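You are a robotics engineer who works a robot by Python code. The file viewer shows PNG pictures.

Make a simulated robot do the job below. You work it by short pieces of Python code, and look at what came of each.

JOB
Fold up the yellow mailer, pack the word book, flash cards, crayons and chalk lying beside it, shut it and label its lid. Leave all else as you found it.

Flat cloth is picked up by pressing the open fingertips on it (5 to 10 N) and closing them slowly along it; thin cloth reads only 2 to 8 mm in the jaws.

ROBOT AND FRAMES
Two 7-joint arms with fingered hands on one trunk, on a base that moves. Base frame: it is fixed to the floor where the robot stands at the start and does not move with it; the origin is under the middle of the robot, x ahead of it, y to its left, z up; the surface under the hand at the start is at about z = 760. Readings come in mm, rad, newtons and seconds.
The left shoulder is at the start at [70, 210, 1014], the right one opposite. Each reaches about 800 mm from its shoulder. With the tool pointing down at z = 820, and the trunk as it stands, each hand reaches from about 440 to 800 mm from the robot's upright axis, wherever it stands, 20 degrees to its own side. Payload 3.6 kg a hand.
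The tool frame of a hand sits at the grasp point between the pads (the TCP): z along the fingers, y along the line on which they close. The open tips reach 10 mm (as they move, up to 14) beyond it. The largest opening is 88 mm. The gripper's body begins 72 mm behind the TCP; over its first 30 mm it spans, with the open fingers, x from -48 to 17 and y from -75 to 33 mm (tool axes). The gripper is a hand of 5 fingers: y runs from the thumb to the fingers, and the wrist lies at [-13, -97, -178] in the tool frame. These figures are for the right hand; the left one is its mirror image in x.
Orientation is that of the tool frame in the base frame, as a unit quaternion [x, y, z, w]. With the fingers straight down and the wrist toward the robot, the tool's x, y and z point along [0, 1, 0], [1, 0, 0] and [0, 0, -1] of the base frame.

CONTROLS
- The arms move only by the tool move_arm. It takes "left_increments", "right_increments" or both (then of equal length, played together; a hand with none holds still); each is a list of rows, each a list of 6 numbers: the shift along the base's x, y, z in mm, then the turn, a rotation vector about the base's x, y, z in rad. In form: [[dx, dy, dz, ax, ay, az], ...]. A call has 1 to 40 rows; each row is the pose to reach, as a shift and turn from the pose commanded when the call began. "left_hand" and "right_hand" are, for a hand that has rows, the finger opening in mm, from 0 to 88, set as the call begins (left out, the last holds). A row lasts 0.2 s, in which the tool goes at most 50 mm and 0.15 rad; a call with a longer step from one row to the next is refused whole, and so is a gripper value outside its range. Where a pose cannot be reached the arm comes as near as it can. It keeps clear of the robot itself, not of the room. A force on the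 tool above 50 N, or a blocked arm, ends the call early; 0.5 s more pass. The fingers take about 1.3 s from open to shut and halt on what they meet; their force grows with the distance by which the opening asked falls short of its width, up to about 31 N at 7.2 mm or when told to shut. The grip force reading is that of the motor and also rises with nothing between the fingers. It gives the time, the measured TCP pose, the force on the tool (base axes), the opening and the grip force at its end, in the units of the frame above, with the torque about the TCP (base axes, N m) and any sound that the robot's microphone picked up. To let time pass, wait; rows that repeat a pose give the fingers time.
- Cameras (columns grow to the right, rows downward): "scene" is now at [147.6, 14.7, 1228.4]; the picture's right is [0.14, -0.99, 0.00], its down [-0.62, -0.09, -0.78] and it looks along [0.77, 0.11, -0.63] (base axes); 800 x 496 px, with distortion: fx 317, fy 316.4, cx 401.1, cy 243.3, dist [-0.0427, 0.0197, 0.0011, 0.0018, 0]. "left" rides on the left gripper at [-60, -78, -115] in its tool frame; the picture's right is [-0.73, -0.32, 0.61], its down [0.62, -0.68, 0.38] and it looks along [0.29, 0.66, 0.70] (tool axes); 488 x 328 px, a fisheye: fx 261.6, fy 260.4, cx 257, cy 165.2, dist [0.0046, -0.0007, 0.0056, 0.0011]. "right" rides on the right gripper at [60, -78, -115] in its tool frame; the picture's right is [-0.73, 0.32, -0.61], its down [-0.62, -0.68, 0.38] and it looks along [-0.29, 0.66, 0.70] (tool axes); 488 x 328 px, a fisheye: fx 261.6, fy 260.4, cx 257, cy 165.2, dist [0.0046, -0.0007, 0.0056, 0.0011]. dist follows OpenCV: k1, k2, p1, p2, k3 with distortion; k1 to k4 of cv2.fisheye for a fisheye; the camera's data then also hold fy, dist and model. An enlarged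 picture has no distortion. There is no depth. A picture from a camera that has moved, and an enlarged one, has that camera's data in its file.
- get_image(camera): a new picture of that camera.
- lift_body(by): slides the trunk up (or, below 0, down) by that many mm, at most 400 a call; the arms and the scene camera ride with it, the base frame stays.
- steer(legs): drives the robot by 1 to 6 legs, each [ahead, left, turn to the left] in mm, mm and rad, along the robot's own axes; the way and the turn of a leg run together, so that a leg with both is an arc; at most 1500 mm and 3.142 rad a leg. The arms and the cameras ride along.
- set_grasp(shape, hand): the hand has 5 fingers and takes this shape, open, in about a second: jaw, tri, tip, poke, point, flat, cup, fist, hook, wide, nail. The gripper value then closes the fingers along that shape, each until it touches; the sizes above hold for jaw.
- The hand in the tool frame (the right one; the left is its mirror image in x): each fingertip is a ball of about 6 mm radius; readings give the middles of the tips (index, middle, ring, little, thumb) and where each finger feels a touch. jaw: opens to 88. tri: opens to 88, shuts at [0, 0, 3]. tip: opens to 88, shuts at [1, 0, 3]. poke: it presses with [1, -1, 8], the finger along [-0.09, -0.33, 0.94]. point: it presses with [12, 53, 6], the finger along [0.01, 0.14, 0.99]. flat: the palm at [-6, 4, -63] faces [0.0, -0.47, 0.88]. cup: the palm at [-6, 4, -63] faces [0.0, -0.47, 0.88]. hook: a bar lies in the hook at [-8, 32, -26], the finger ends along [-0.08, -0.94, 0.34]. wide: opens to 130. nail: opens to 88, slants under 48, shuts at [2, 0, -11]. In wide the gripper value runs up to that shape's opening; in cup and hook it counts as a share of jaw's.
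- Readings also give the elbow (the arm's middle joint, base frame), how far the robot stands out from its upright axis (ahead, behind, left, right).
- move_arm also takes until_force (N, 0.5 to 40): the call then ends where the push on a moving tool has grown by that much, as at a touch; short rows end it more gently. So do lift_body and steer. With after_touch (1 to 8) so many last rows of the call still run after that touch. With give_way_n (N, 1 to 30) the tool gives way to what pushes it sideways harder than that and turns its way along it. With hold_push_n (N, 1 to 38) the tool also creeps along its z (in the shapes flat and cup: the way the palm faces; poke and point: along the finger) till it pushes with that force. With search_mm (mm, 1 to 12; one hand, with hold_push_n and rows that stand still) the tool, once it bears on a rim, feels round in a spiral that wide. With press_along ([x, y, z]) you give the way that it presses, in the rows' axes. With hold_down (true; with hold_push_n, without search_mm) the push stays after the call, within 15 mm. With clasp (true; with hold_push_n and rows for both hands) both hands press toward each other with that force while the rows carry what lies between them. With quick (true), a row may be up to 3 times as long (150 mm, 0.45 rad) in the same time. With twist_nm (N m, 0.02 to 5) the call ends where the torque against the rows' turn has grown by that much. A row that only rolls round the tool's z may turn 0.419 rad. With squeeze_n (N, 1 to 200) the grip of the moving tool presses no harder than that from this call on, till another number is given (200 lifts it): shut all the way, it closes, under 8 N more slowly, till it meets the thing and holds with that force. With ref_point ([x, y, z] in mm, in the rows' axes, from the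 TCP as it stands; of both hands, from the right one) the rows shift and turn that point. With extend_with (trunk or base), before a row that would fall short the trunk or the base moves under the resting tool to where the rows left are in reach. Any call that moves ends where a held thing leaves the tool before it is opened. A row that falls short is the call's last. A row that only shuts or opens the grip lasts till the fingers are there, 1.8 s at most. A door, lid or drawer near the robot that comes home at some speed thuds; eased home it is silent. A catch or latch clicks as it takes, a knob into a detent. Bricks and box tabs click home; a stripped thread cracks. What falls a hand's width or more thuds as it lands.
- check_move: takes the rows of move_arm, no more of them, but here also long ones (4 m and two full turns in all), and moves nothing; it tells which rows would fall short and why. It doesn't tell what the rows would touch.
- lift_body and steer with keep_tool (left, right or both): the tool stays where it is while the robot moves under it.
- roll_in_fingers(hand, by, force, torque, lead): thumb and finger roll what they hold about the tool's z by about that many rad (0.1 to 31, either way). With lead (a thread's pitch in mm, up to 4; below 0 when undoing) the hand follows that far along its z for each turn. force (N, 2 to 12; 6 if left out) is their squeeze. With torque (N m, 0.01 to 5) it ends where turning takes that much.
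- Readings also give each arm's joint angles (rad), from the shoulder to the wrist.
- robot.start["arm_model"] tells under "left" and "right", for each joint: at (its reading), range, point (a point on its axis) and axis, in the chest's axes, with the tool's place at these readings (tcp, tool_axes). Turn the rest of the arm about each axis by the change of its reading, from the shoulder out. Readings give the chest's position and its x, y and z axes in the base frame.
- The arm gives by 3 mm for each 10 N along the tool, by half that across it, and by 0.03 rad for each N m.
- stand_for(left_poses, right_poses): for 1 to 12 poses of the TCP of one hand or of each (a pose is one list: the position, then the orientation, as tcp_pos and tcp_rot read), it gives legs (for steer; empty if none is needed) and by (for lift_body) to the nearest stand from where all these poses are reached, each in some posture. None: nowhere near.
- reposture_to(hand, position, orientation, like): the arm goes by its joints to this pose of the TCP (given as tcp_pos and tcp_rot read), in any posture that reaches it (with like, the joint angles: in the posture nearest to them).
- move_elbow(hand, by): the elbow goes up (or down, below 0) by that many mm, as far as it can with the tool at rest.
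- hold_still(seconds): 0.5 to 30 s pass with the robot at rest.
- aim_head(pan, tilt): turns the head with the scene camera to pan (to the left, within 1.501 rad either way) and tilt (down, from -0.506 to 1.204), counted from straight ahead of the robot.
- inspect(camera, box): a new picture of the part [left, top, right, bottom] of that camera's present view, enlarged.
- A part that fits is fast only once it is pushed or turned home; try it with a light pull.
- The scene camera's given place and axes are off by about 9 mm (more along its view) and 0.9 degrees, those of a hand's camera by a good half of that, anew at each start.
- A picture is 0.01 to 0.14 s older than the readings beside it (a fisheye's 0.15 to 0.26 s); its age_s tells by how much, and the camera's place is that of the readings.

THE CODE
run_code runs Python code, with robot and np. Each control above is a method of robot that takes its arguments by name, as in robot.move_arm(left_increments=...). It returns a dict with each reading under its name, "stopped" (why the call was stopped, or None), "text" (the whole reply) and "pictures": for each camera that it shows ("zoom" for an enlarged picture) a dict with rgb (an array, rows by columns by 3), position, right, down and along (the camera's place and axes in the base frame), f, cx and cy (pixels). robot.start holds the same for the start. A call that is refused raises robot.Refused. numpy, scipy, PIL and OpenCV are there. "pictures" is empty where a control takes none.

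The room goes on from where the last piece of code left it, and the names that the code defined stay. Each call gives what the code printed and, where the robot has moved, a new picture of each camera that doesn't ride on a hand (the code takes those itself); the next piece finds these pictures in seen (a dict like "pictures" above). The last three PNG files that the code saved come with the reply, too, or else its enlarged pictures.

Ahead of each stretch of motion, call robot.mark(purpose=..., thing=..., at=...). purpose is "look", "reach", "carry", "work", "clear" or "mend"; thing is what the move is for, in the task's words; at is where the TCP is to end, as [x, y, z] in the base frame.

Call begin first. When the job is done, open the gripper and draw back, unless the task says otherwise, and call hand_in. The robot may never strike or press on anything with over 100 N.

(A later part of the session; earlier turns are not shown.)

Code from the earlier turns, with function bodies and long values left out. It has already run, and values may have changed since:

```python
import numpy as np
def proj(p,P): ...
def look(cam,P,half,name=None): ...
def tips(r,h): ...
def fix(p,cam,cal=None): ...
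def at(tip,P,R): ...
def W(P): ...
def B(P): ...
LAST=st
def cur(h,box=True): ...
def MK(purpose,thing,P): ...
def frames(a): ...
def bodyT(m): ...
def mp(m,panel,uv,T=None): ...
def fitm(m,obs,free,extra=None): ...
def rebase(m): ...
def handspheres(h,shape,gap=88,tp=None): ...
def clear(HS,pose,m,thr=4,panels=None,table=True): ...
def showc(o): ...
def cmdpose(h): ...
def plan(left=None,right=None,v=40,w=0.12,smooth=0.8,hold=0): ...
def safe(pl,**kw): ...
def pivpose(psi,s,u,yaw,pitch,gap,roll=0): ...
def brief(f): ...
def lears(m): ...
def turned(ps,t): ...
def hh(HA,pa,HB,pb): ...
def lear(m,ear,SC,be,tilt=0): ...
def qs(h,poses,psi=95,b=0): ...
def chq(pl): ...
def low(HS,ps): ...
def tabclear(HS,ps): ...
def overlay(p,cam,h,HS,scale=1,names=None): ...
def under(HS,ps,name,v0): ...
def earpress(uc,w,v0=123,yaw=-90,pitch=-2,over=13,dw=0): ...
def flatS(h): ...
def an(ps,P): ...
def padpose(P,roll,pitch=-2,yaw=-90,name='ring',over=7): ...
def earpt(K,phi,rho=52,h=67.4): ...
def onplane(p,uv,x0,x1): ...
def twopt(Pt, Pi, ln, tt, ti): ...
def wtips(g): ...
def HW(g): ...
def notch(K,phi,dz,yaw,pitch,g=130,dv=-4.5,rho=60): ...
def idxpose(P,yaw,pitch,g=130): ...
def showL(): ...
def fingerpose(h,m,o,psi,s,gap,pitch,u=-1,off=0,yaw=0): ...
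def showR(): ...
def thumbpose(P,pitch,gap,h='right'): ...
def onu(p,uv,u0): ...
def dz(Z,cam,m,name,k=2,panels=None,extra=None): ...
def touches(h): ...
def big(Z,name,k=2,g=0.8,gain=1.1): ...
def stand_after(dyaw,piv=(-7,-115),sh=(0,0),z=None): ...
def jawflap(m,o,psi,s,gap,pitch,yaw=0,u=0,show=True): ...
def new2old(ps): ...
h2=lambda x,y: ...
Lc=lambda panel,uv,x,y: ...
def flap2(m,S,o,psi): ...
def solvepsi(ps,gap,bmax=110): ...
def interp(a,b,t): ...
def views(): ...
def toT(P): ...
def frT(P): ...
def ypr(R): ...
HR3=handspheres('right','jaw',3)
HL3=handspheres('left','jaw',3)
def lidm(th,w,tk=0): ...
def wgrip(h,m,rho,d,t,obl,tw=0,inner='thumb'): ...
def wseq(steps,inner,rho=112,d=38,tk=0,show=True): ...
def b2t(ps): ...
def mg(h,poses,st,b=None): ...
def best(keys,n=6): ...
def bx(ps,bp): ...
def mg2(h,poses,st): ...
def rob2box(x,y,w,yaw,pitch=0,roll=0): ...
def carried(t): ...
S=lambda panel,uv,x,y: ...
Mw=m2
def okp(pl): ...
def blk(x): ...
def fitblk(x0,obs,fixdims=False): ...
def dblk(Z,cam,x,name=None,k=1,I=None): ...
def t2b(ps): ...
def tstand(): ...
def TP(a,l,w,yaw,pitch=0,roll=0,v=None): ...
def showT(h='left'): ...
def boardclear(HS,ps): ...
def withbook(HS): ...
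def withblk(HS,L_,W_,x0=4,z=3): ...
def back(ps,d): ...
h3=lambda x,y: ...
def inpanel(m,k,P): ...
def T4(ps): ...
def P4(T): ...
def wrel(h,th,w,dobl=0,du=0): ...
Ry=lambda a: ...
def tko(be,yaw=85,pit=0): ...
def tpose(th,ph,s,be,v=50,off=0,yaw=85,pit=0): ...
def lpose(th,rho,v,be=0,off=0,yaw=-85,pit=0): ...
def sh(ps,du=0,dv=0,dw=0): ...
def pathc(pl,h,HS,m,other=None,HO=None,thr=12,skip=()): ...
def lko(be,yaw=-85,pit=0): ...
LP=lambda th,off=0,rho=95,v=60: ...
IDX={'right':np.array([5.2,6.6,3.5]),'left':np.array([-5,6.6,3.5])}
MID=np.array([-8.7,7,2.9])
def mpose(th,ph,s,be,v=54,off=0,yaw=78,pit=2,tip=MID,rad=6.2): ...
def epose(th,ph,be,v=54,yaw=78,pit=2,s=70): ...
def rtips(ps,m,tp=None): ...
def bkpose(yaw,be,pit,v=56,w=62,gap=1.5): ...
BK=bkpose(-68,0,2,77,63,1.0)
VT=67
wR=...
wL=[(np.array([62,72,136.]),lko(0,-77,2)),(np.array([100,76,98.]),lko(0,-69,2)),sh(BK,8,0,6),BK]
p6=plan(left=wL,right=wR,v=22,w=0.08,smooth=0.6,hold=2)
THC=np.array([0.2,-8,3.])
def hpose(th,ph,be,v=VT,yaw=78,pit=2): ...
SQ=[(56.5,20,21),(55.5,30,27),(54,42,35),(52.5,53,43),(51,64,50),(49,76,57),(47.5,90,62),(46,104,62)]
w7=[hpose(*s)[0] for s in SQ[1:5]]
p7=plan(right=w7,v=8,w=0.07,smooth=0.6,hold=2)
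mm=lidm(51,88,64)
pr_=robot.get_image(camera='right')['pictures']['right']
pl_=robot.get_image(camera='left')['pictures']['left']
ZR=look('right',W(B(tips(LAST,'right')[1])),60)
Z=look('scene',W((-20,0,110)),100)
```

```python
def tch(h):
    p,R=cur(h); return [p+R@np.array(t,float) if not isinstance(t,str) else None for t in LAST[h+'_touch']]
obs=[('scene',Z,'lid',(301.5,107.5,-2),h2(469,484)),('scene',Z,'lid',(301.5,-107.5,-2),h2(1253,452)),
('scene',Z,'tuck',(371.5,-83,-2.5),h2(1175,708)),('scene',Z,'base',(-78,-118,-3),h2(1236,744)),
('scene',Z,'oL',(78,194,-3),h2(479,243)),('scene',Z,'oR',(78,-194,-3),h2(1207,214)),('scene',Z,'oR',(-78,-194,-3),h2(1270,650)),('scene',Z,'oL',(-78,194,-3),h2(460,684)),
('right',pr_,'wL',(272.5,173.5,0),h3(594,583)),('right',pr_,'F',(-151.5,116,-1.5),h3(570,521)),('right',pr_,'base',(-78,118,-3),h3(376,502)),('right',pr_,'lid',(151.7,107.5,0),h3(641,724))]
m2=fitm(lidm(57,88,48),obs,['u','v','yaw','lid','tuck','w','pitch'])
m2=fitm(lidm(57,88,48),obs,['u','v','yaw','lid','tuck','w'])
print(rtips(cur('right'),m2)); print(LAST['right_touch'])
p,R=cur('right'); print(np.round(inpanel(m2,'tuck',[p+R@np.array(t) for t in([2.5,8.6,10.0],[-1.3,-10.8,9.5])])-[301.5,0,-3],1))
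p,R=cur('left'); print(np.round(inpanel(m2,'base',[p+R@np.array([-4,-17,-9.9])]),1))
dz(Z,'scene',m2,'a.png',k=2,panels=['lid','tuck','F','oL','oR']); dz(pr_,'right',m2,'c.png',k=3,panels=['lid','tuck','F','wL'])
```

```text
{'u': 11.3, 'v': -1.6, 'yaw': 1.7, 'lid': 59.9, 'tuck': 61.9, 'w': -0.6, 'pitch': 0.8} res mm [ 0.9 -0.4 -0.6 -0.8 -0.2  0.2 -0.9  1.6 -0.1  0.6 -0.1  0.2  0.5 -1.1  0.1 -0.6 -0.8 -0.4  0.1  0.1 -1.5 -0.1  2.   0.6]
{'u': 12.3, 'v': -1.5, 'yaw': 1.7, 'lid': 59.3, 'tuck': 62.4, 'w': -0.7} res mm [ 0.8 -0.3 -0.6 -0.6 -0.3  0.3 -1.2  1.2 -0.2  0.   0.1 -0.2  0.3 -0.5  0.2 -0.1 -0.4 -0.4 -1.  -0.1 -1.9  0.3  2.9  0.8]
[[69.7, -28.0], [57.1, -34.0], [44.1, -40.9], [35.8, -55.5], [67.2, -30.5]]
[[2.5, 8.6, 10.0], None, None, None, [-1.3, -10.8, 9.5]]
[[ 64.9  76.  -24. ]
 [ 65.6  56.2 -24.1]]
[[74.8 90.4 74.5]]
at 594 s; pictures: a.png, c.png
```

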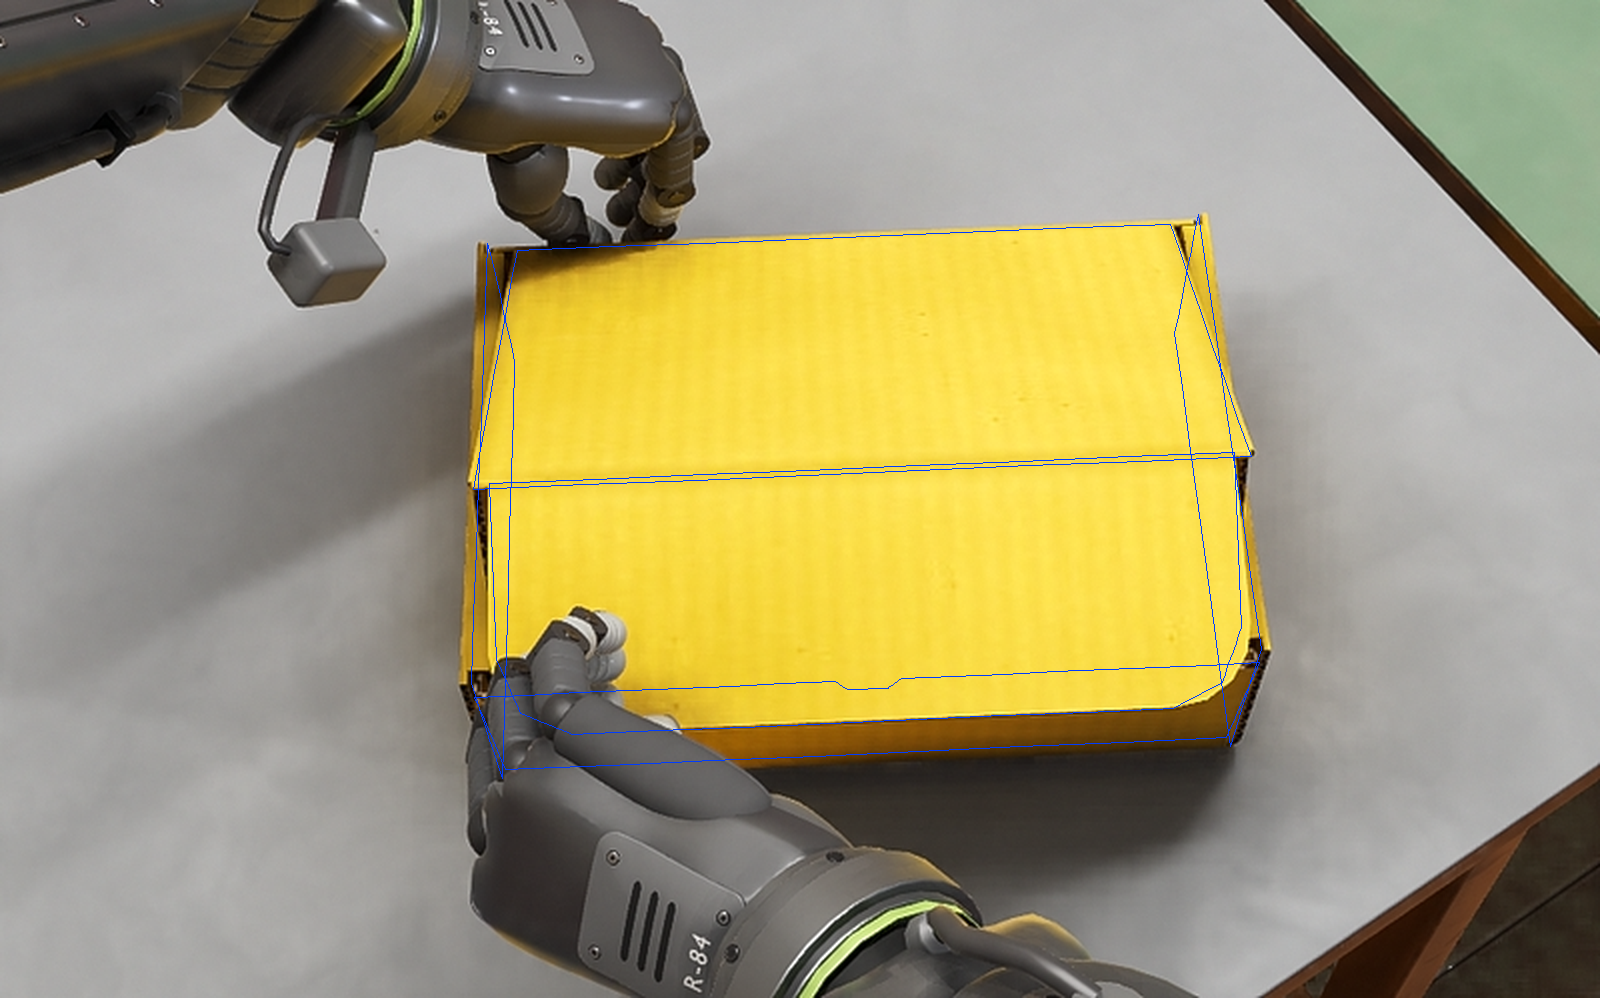

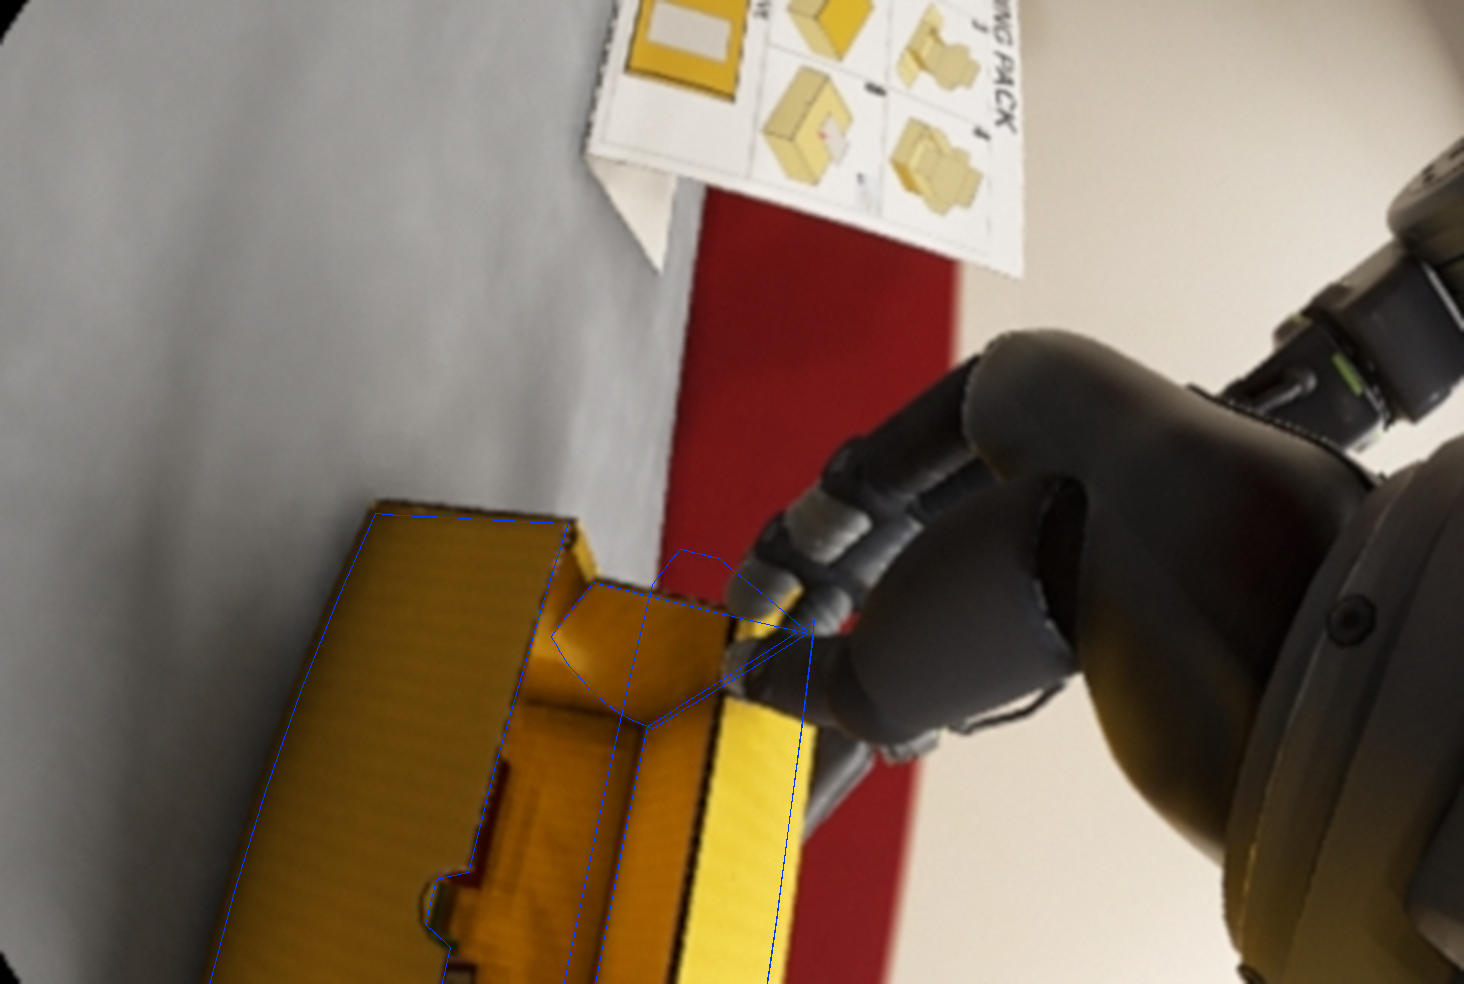

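```python
pR,RR=cur('right'); TC=[pR+RR@np.array(t) for t in([2.5,8.6,10.0],[-1.3,-10.8,9.5])]
def ex(m):
    Y=inpanel(m,'tuck',TC)-[301.5,0,-3]; return np.r_[Y[:,2],(Y[:,0]-70)*0.7]
m2=fitm(lidm(57,88,44),obs,['u','v','yaw','lid','tuck','w'],ex)
Mw.update({k:m2[k] for k in('u','v','yaw','lid','tuck','w')}); rebase(Mw)
PIN=np.array([0.6,-1,9.8]); pR,RR=cur('right'); y=(inpanel(Mw,'tuck',pR+RR@PIN)-[301.5,0,-3])[0]; print(np.round(y,1),ypr(RR), np.round(cmdpose('right')[0]-pR,1))
R49=RR.copy(); VP=y[1]; SP=y[0]
def pinpose(th,ph,be,push=2.0):
    P=mp(lidm(th,88,ph),'tuck',[(301.5+SP,VP,-3+push)])[0]; return at(PIN,P,Ry(-(be-49))@R49)
SQ=[(57.5,55,54),(56,68,57),(54.5,80,58),(53.5,92,58),(53,102,58)]
for s in SQ:
    a=pinpose(*s); m=lidm(s[0],88,s[1]); print(s,np.round(a[0]),rtips(a,m),showc(clear(HR3,a,m,16,panels=['F','wL','lid','bL'])),hh(HR3,a,HL3,cur('left'))[0])
p8=plan(right=[pinpose(*s) for s in SQ],v=8,w=0.07,smooth=0.6,hold=2); chq(p8)
```

```text
{'u': 12.4, 'v': -1.2, 'yaw': 1.5, 'lid': 59.4, 'tuck': 42.0, 'w': -0.9} res mm [ 0.4 -0.4 -1.  -0.2  2.5 -0.3 -1.7  1.5 -0.3 -0.3 -0.   0.  -0.2 -0.3 -0.3 -0.4 -0.5 -0.6 -0.9 -0.3 -1.6  0.2  2.8  0.8 -0.2 -0.1 -0.1  0.3]
{'c': array([ 710.56, -199.55,  761.8 ]), 'yaw': np.float64(-0.3532301902656528)} stand [-508.    18.9   -3.5  579.5]
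[70.1 65.6 -0.2] [ 71.  15. -48.] [4.6 0.2 0.2]
(57.5, 55, 54) [-122.   66.  132.] [[75.5, -0.7], [64.7, -9.7], [53.9, -19.5], [49.4, -35.8], [73.6, -3.7]]  95
(56, 68, 57) [-114.   66.  123.] [[75.0, -1.5], [63.1, -8.8], [50.9, -16.9], [44.0, -32.3], [72.7, -4.2]]  91
(54.5, 80, 58) [-103.   66.  116.] [[74.4, -2.2], [61.4, -7.5], [48.0, -13.4], [38.7, -27.5], [71.7, -4.5]]  84
(53.5, 92, 58) [-91.  66. 109.] [[73.5, -3.0], [59.7, -5.6], [45.5, -8.9], [33.7, -21.0], [70.4, -4.7]]  77
(53, 102, 58) [-80.  66. 105.] [[72.6, -3.5], [58.6, -3.8], [44.0, -4.7], [30.4, -14.7], [69.3, -4.7]]  70
every row is in reach
at 594 s; pictures: scene
```

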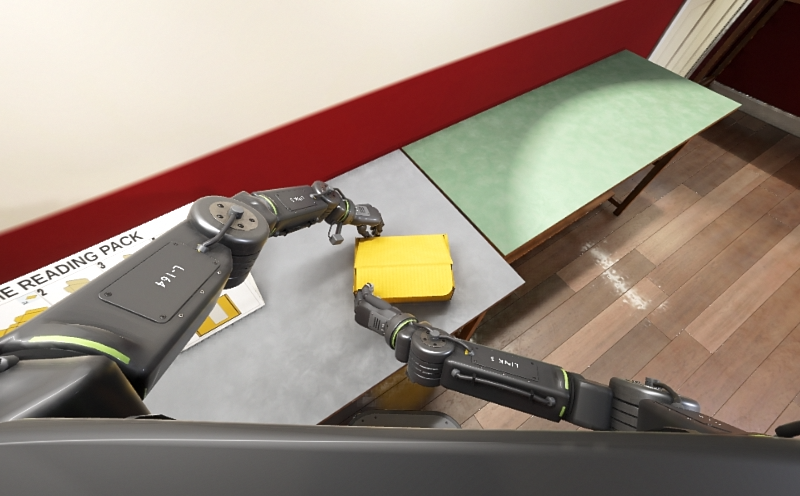

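```python
w8=[sh(pinpose(*s,1.0),d) for s,d in zip(SQ,(4,3.5,3,2.5,2.5))]
p8=plan(right=w8,v=9,w=0.07,smooth=0.6,hold=2)
MK('work','tuck flap of the lid',w8[-1][0])
r=safe(p8)
mm=lidm(53,88,102)
Z=look('scene',W((-20,0,110)),100); dz(Z,'scene',mm,'a.png',k=2,panels=['lid','tuck','F','oL','oR'])
pr_=robot.get_image(camera='right')['pictures']['right']; pl_=robot.get_image(camera='left')['pictures']['left']
dz(pl_,'left',mm,'b.png',k=2,panels=['lid','wL','oL','tuck','K']); dz(pr_,'right',mm,'c.png',k=3,panels=['lid','tuck','F','wL'])
print(rtips(cur('right'),mm))
```

```text
t 596.5 stopped: None base [235.0, -1.5, -0.409] chest z 1341.9
  L box [82.7 75.5 66.1] ypr [-69.4   1.8  -0. ] F [5.1 1.6 4.2] gap 0.0 grip 0.1 q [1.101, 0.173, -2.166, 0.506, -0.192, 0.578, 1.534]
  R box [-82.1  67.5 103.6] ypr [ 66.9  20.1 -57. ] F [-3.8  1.   1.8] gap 1.6 grip 0.0 q [0.143, 0.281, -1.1, 1.517, -1.045, -0.305, 0.319]
  > left_mean force: [5.12, -2.08, 3.86]
  > left_touch: [-, -, -, -, [-5.9, -16.1, -9.7]]
  > right_mean force: [-3.5, 2.26, 2.13]
  > right_touch: [-, [-12.7, 5.2, 9.8], [-27.0, 4.6, 5.9], -, -]
  > right joints allow a turn about the tool's z of: [0.0, -2.443]
[[74.2, -5.8], [58.9, -4.0], [45.9, -6.6], [32.1, -15.6], [70.9, -5.7]]
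at 597 s; pictures: scene, a.png, b.png, c.png
```

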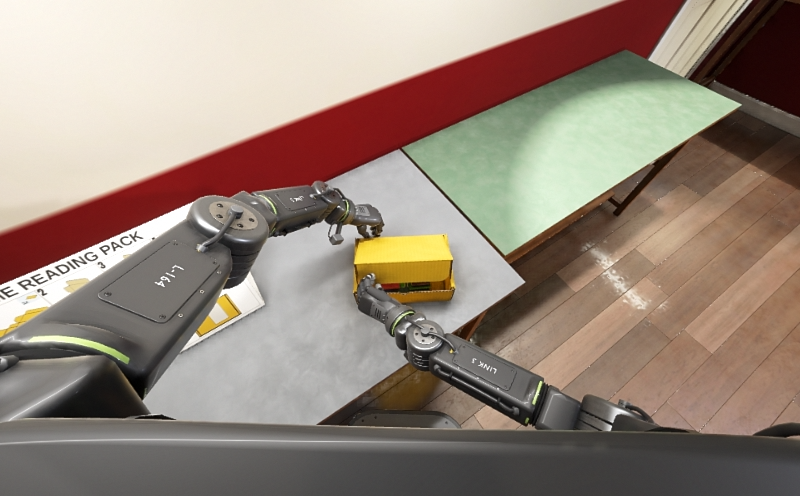

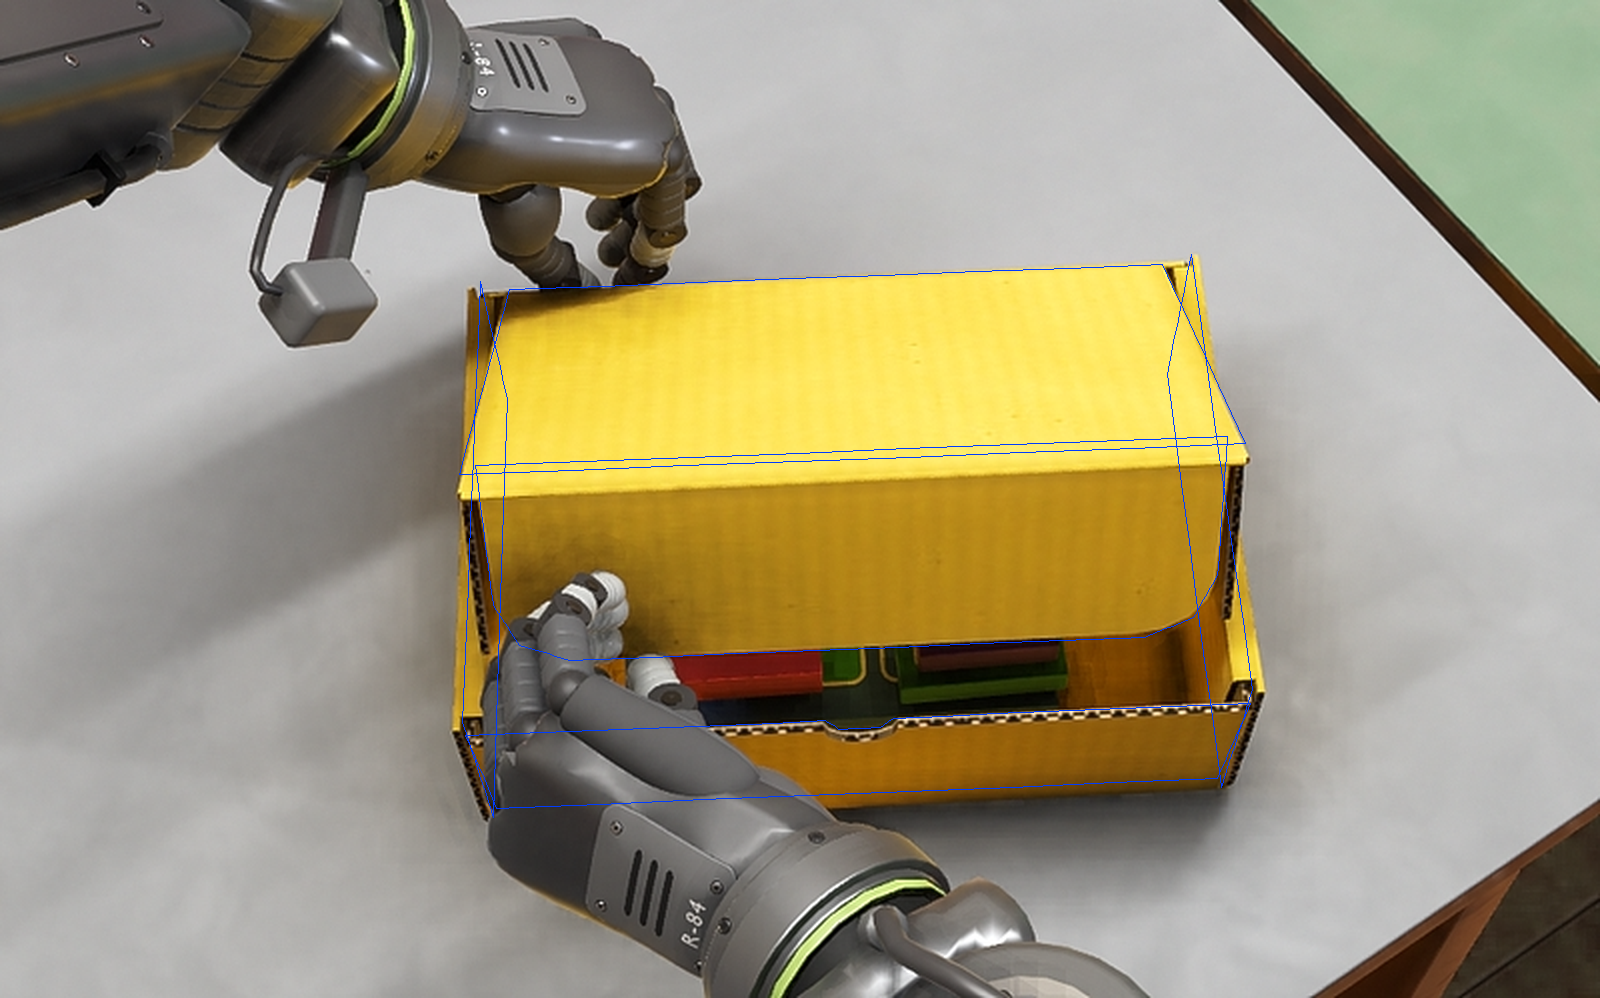

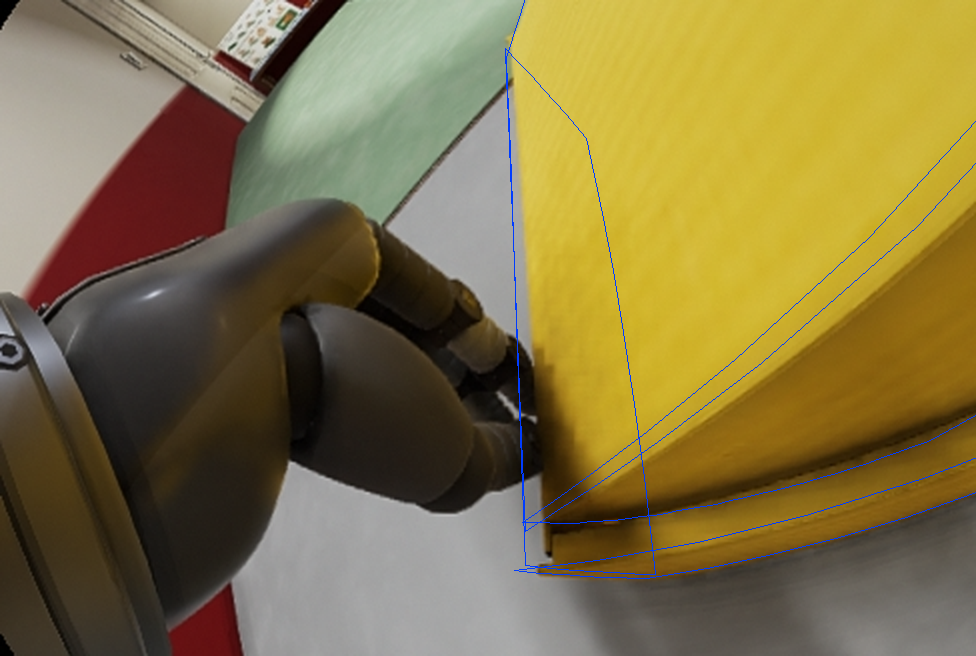

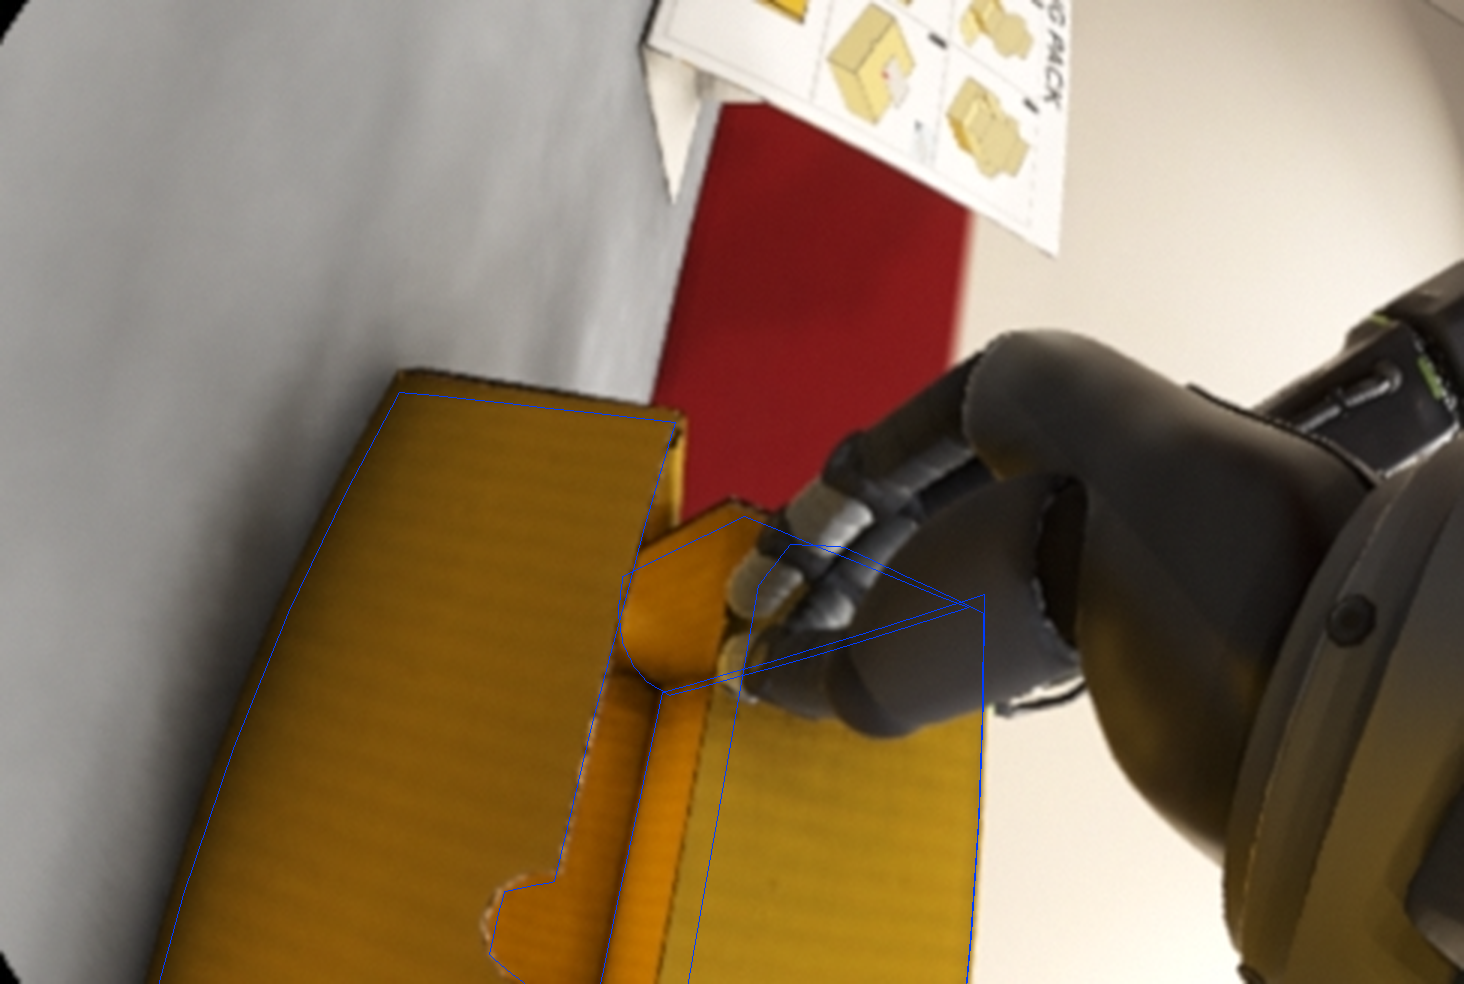

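```python
obs=[('scene',Z,'lid',(301.5,107.5,-2),h2(458,495)),('scene',Z,'lid',(301.5,-107.5,-2),h2(1249,459)),
('scene',Z,'tuck',(371.5,-83,-2.5),h2(1140,635)),('scene',Z,'base',(-78,-118,-3),h2(1226,786)),
('scene',Z,'oL',(78,194,-3),h2(470,288)),('scene',Z,'oR',(78,-194,-3),h2(1197,255)),('scene',Z,'oR',(-78,-194,-3),h2(1266,692)),('scene',Z,'oL',(-78,194,-3),h2(453,730)),
('scene',Z,'F',(-151.5,-116,-1.5),h2(1244,706)),
('right',pr_,'wL',(272.5,173.5,0),h3(737,503)),('right',pr_,'F',(-151.5,116,-1.5),h3(678,414)),('right',pr_,'base',(-78,118,-3),h3(402,370))]
pR,RR=cur('right'); TC=[pR+RR@np.array(t) for t in LAST['right_touch'] if t is not None]
qr=fix(pr_,'right')
def ex(m):
    Y=inpanel(m,'tuck',TC)-[301.5,0,-3]
    # tip edge line in right picture
    E=proj(qr,W(mp(m,'tuck',[(371.5,v,-2.5) for v in np.linspace(60,-20,41)])))
    o=[np.interp(h3(0,y)[1],E[:,1],E[:,0])-h3(x,0)[0] for x,y in((703,740),(660,960))]
    return np.r_[Y[:,2],np.array(o)*0.5]
m2=fitm(lidm(55,88,104),obs,['u','v','yaw','lid','tuck','w','F'],ex)
print(rtips(cur('right'),m2)); print(np.round(inpanel(m2,'tuck',TC)-[301.5,0,-3],1))
print('tip',np.round(inpanel(m2,'base',mp(m2,'tuck',[(371.5,0,-3)])),1),'F top inner',np.round(inpanel(m2,'base',mp(m2,'F',[(-151.5,50,0)])),1))
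dz(Z,'scene',m2,'a.png',k=2,panels=['lid','tuck','F']); dz(pr_,'right',m2,'c.png',k=3,panels=['lid','tuck','F','wL'])
```

```text
{'u': -2.7, 'v': 0.5, 'yaw': 0.5, 'lid': 55.2, 'tuck': 108.3, 'w': 1.2, 'F': 85.7} res mm [ 0.  -0.2 -0.9 -0.5  0.4  0.8 -0.2  1.5 -1.3 -0.1  0.2 -0.2 -0.5 -0.3 -0.6  0.2  2.5 -0.2 -0.8  0.3  1.3  0.1 -0.9 -0.1 -0.5 -0.8  0.1  0.4]
[[68.0, -11.1], [53.1, -7.1], [40.0, -7.7], [24.9, -14.6], [64.8, -10.6]]
[[52.8 70.  -0.5]
 [38.4 66.3 -0.8]]
tip [[-67.9   0.   92.3]] F top inner [[-80.6  50.   73.4]]
at 597 s; pictures: a.png, c.png
```

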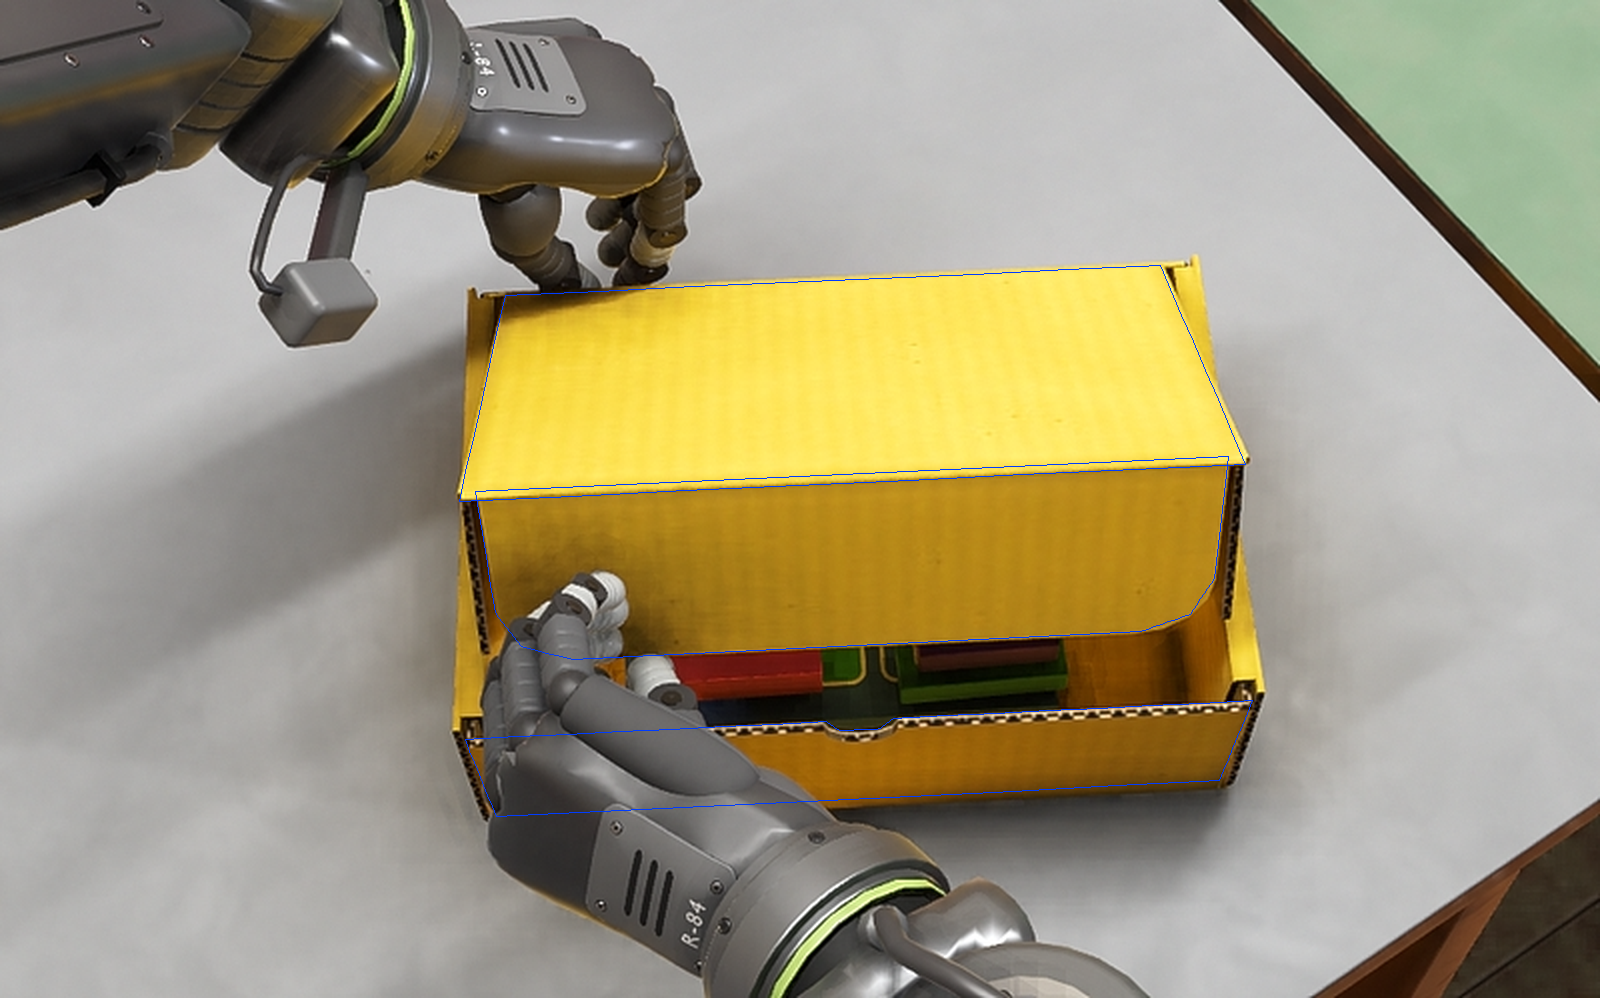

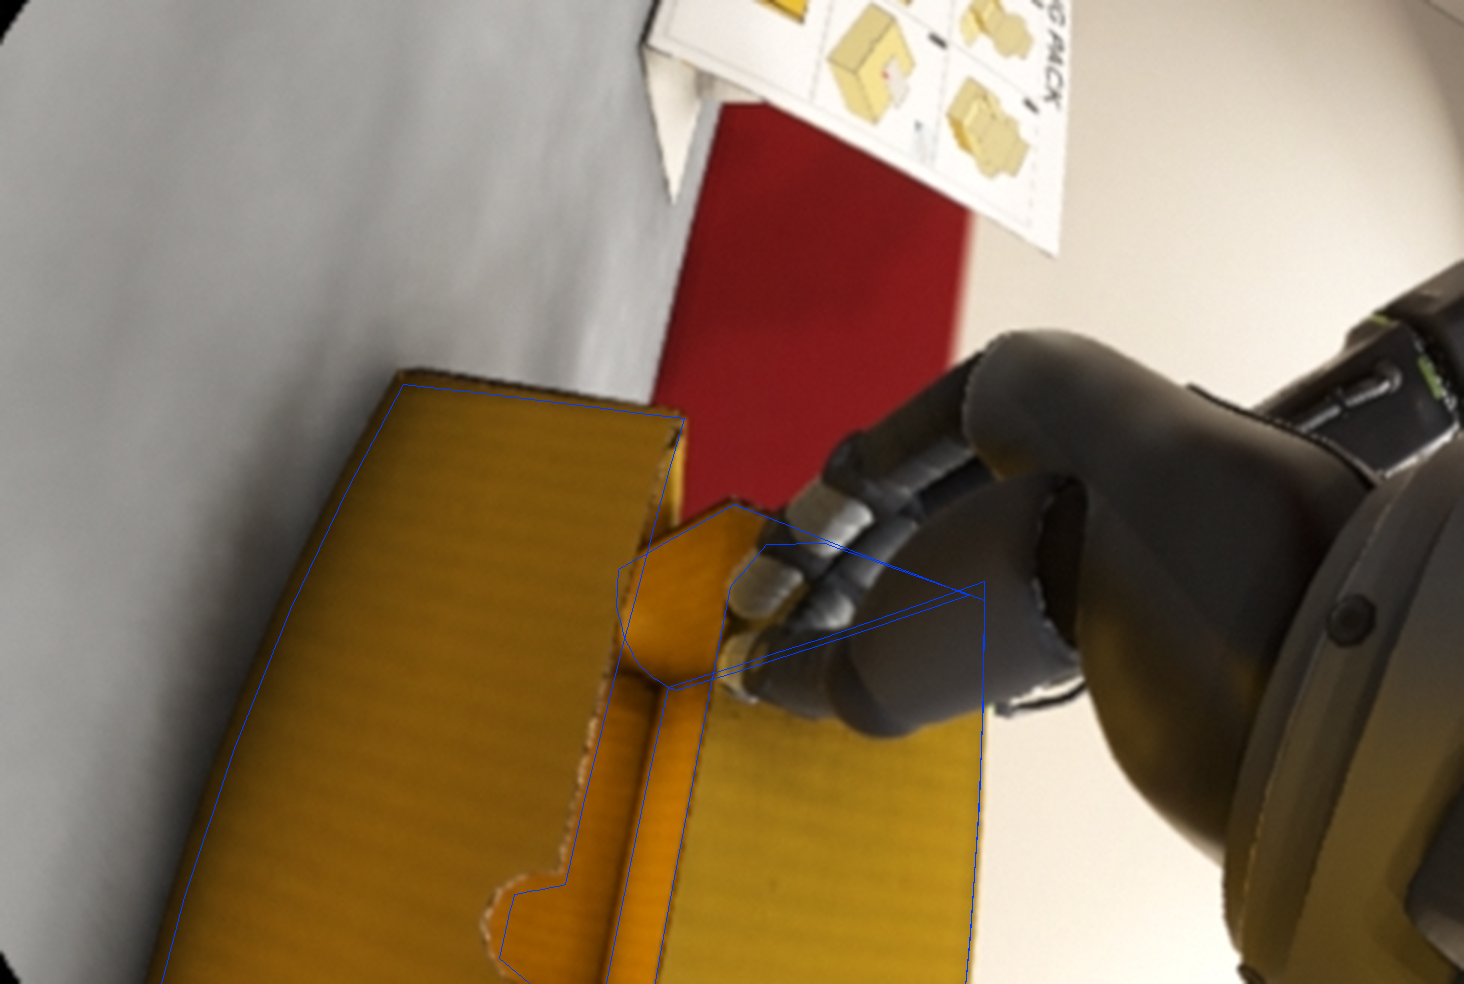

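```python
Mw.update({k:m2[k] for k in('u','v','yaw','lid','tuck','w','F')}); rebase(Mw)
pR,R57=cur('right'); print(np.round(cmdpose('right')[0]-pR,1))
TP_=np.array([[5.2,7,3],[-8.7,7,2.9],[-23.2,7.5,0.3],[-35.9,9,-10.5],[0.2,-8,3]]); RAD=np.array([7,7,7,6.5,8.5])
HRx=handspheres('right','jaw',0,tp=TP_); HRx[0][[n.endswith('_tip') for n in HRx[1]],3]=RAD
def tcoord(ps,m,P): return inpanel(m,'tuck',ps[0]+np.atleast_2d(P)@ps[1].T)-[301.5,0,-3]
def rollseq(keys,n=40):
    keys=np.array(keys,float); t=np.linspace(0,len(keys)-1,n+1); S_=np.array([np.interp(t,range(len(keys)),keys[:,j]) for j in range(3)]).T
    ps=(pR.copy(),R57); out=[]
    for i in range(1,n+1):
        m=lidm(S_[i-1][0],88,S_[i-1][1]); Y=tcoord(ps,m,TP_); k=np.argmax(Y[:,2]+RAD)
        T=bodyT(m)@frames(m)['tuck']; nrm=T[:3,2]; c=ps[0]+ps[1]@TP_[k]+nrm*RAD[k]; ct=ps[1].T@(c-ps[0]); cp=inpanel(m,'tuck',c)[0]
        m=lidm(S_[i][0],88,S_[i][1]); ps=at(ct,mp(m,'tuck',[tuple(cp)])[0],Ry(-(S_[i][2]-58))@R57)
        Y=tcoord(ps,m,TP_); T=bodyT(m)@frames(m)['tuck']; ps=(ps[0]-T[:3,2]*np.max(Y[:,2]+RAD),ps[1]); out.append((ps,S_[i],k,cp[0]-301.5))
    return out
for keys in ([(55.2,108.3,58),(58,106,46),(62,104,36),(66,102,29),(70,99,24)],[(55.2,108.3,58),(58,106,48),(62,104,42),(66,102,38),(70,99,34)]):
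    O=rollseq(keys)
    for ps,s,k,cs in O[4::5]:
        m=lidm(s[0],88,s[1]); tip=inpanel(m,'base',mp(m,'tuck',[(371.5,0,-3)]))[0]
        print(np.round(s,1),np.round(ps[0]),'finger',k,'s %.0f'%cs,'tip',np.round(tip[[0,2]],1),showc(clear(HRx,ps,m,6,panels=['F','lid','bL','oL'])),showc({k:v for k,v in clear(HRx,ps,m,3,panels=['tuck']).items() if 'tip' not in k[0]}))
    print()
```

```text
{'c': array([ 708.25, -198.14,  761.8 ]), 'yaw': np.float64(-0.34455854161436195)} stand [-505.1   25.2   -4.   580.1]
[ 3.2 -1.2  1.5]
[ 56.6 107.2  52. ] [-83.  68. 103.] finger 2 s 39 tip [-69.7  89.2]  
[ 58. 106.  46.] [-86.  68. 102.] finger 2 s 39 tip [-71.4  86. ]  
[ 60. 105.  41.] [-90.  68.  99.] finger 2 s 38 tip [-72.9  81.1]  
[ 62. 104.  36.] [-93.  68.  97.] finger 2 s 37 tip [-74.3  76.2]  
[ 64.  103.   32.5] [-96.  68.  94.] finger 3 s 20 tip [-75.5  71.3]  
[ 66. 102.  29.] [-99.  68.  91.] finger 3 s 19 tip [-76.5  66.2]  little/tuck:2.6
[ 68.  100.5  26.5] [-102.   68.   87.] finger 3 s 19 tip [-77.9  61.3]  little/tuck:2.3
[70. 99. 24.] [-105.   68.   84.] finger 3 s 19 tip [-79.2  56.3]  little/tuck:2

[ 56.6 107.2  53. ] [-82.  68. 102.] finger 2 s 39 tip [-69.7  89.2]  
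[ 58. 106.  48.] [-86.  68. 101.] finger 2 s 39 tip [-71.4  86. ]  
[ 60. 105.  45.] [-89.  68.  98.] finger 2 s 38 tip [-72.9  81.1]  
[ 62. 104.  42.] [-91.  68.  94.] finger 2 s 38 tip [-74.3  76.2]  
[ 64. 103.  40.] [-93.  68.  90.] finger 2 s 37 tip [-75.5  71.3]  
[ 66. 102.  38.] [-96.  68.  86.] finger 2 s 37 tip [-76.5  66.2] thumb_tip/F:5.3 
[ 68.  100.5  36. ] [-98.  68.  82.] finger 2 s 37 tip [-77.9  61.3] middle_tip/F:4.3 thumb_tip/F:5.9 
[70. 99. 34.] [-100.   68.   78.] finger 3 s 20 tip [-79.2  56.3] middle_tip/F:2.4 little/tuck:3
at 597 s; pictures: none, as the robot has not moved
```

```python
O=rollseq([(55.2,108.3,58),(58,106.5,46),(62,105,36),(66,103,29),(70,100,24)])
w9=[sh(o[0],3,-0.5,-0.5) for o in O[4::5]]
p9=plan(right=w9,v=9,w=0.08,smooth=0.5,hold=2)
MK('work','tuck flap of the lid',w9[-1][0])
r=safe(p9)
mm=lidm(70,88,100)
Z=look('scene',W((-20,0,80)),100); dz(Z,'scene',mm,'a.png',k=2,panels=['lid','tuck','F'])
pr_=robot.get_image(camera='right')['pictures']['right']; dz(pr_,'right',mm,'c.png',k=2,panels=['lid','tuck','F'])
```

```text
t 598.8 stopped: None base [235.0, -1.6, -0.409] chest z 1341.2
  L box [86.  73.8 65.6] ypr [-69.9   1.8  -0.1] F [2.4 0.3 3.2] gap 2.4 grip 0.1 q [1.101, 0.175, -2.168, 0.513, -0.192, 0.571, 1.534]
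  R box [-104.6   67.4   83.7] ypr [ 76.    5.5 -24.7] F [-2.2  0.2  2. ] gap 1.9 grip 0.0 q [0.6, 0.377, -1.527, 1.611, 0.124, -0.578, 0.094]
  > left_mean force: [2.84, -0.51, 4.27]
  > left_touch: [-, -, -, -, [-5.6, -16.8, -10.0]]
  > right_mean force: [-2.02, 0.44, 1.66]
  > right_touch: [-, -, -, [-38.7, 7.0, -5.5], -]
  > right joints allow a turn about the tool's z of: [1.396, -0.698]
at 599 s; pictures: scene, a.png, c.png
```

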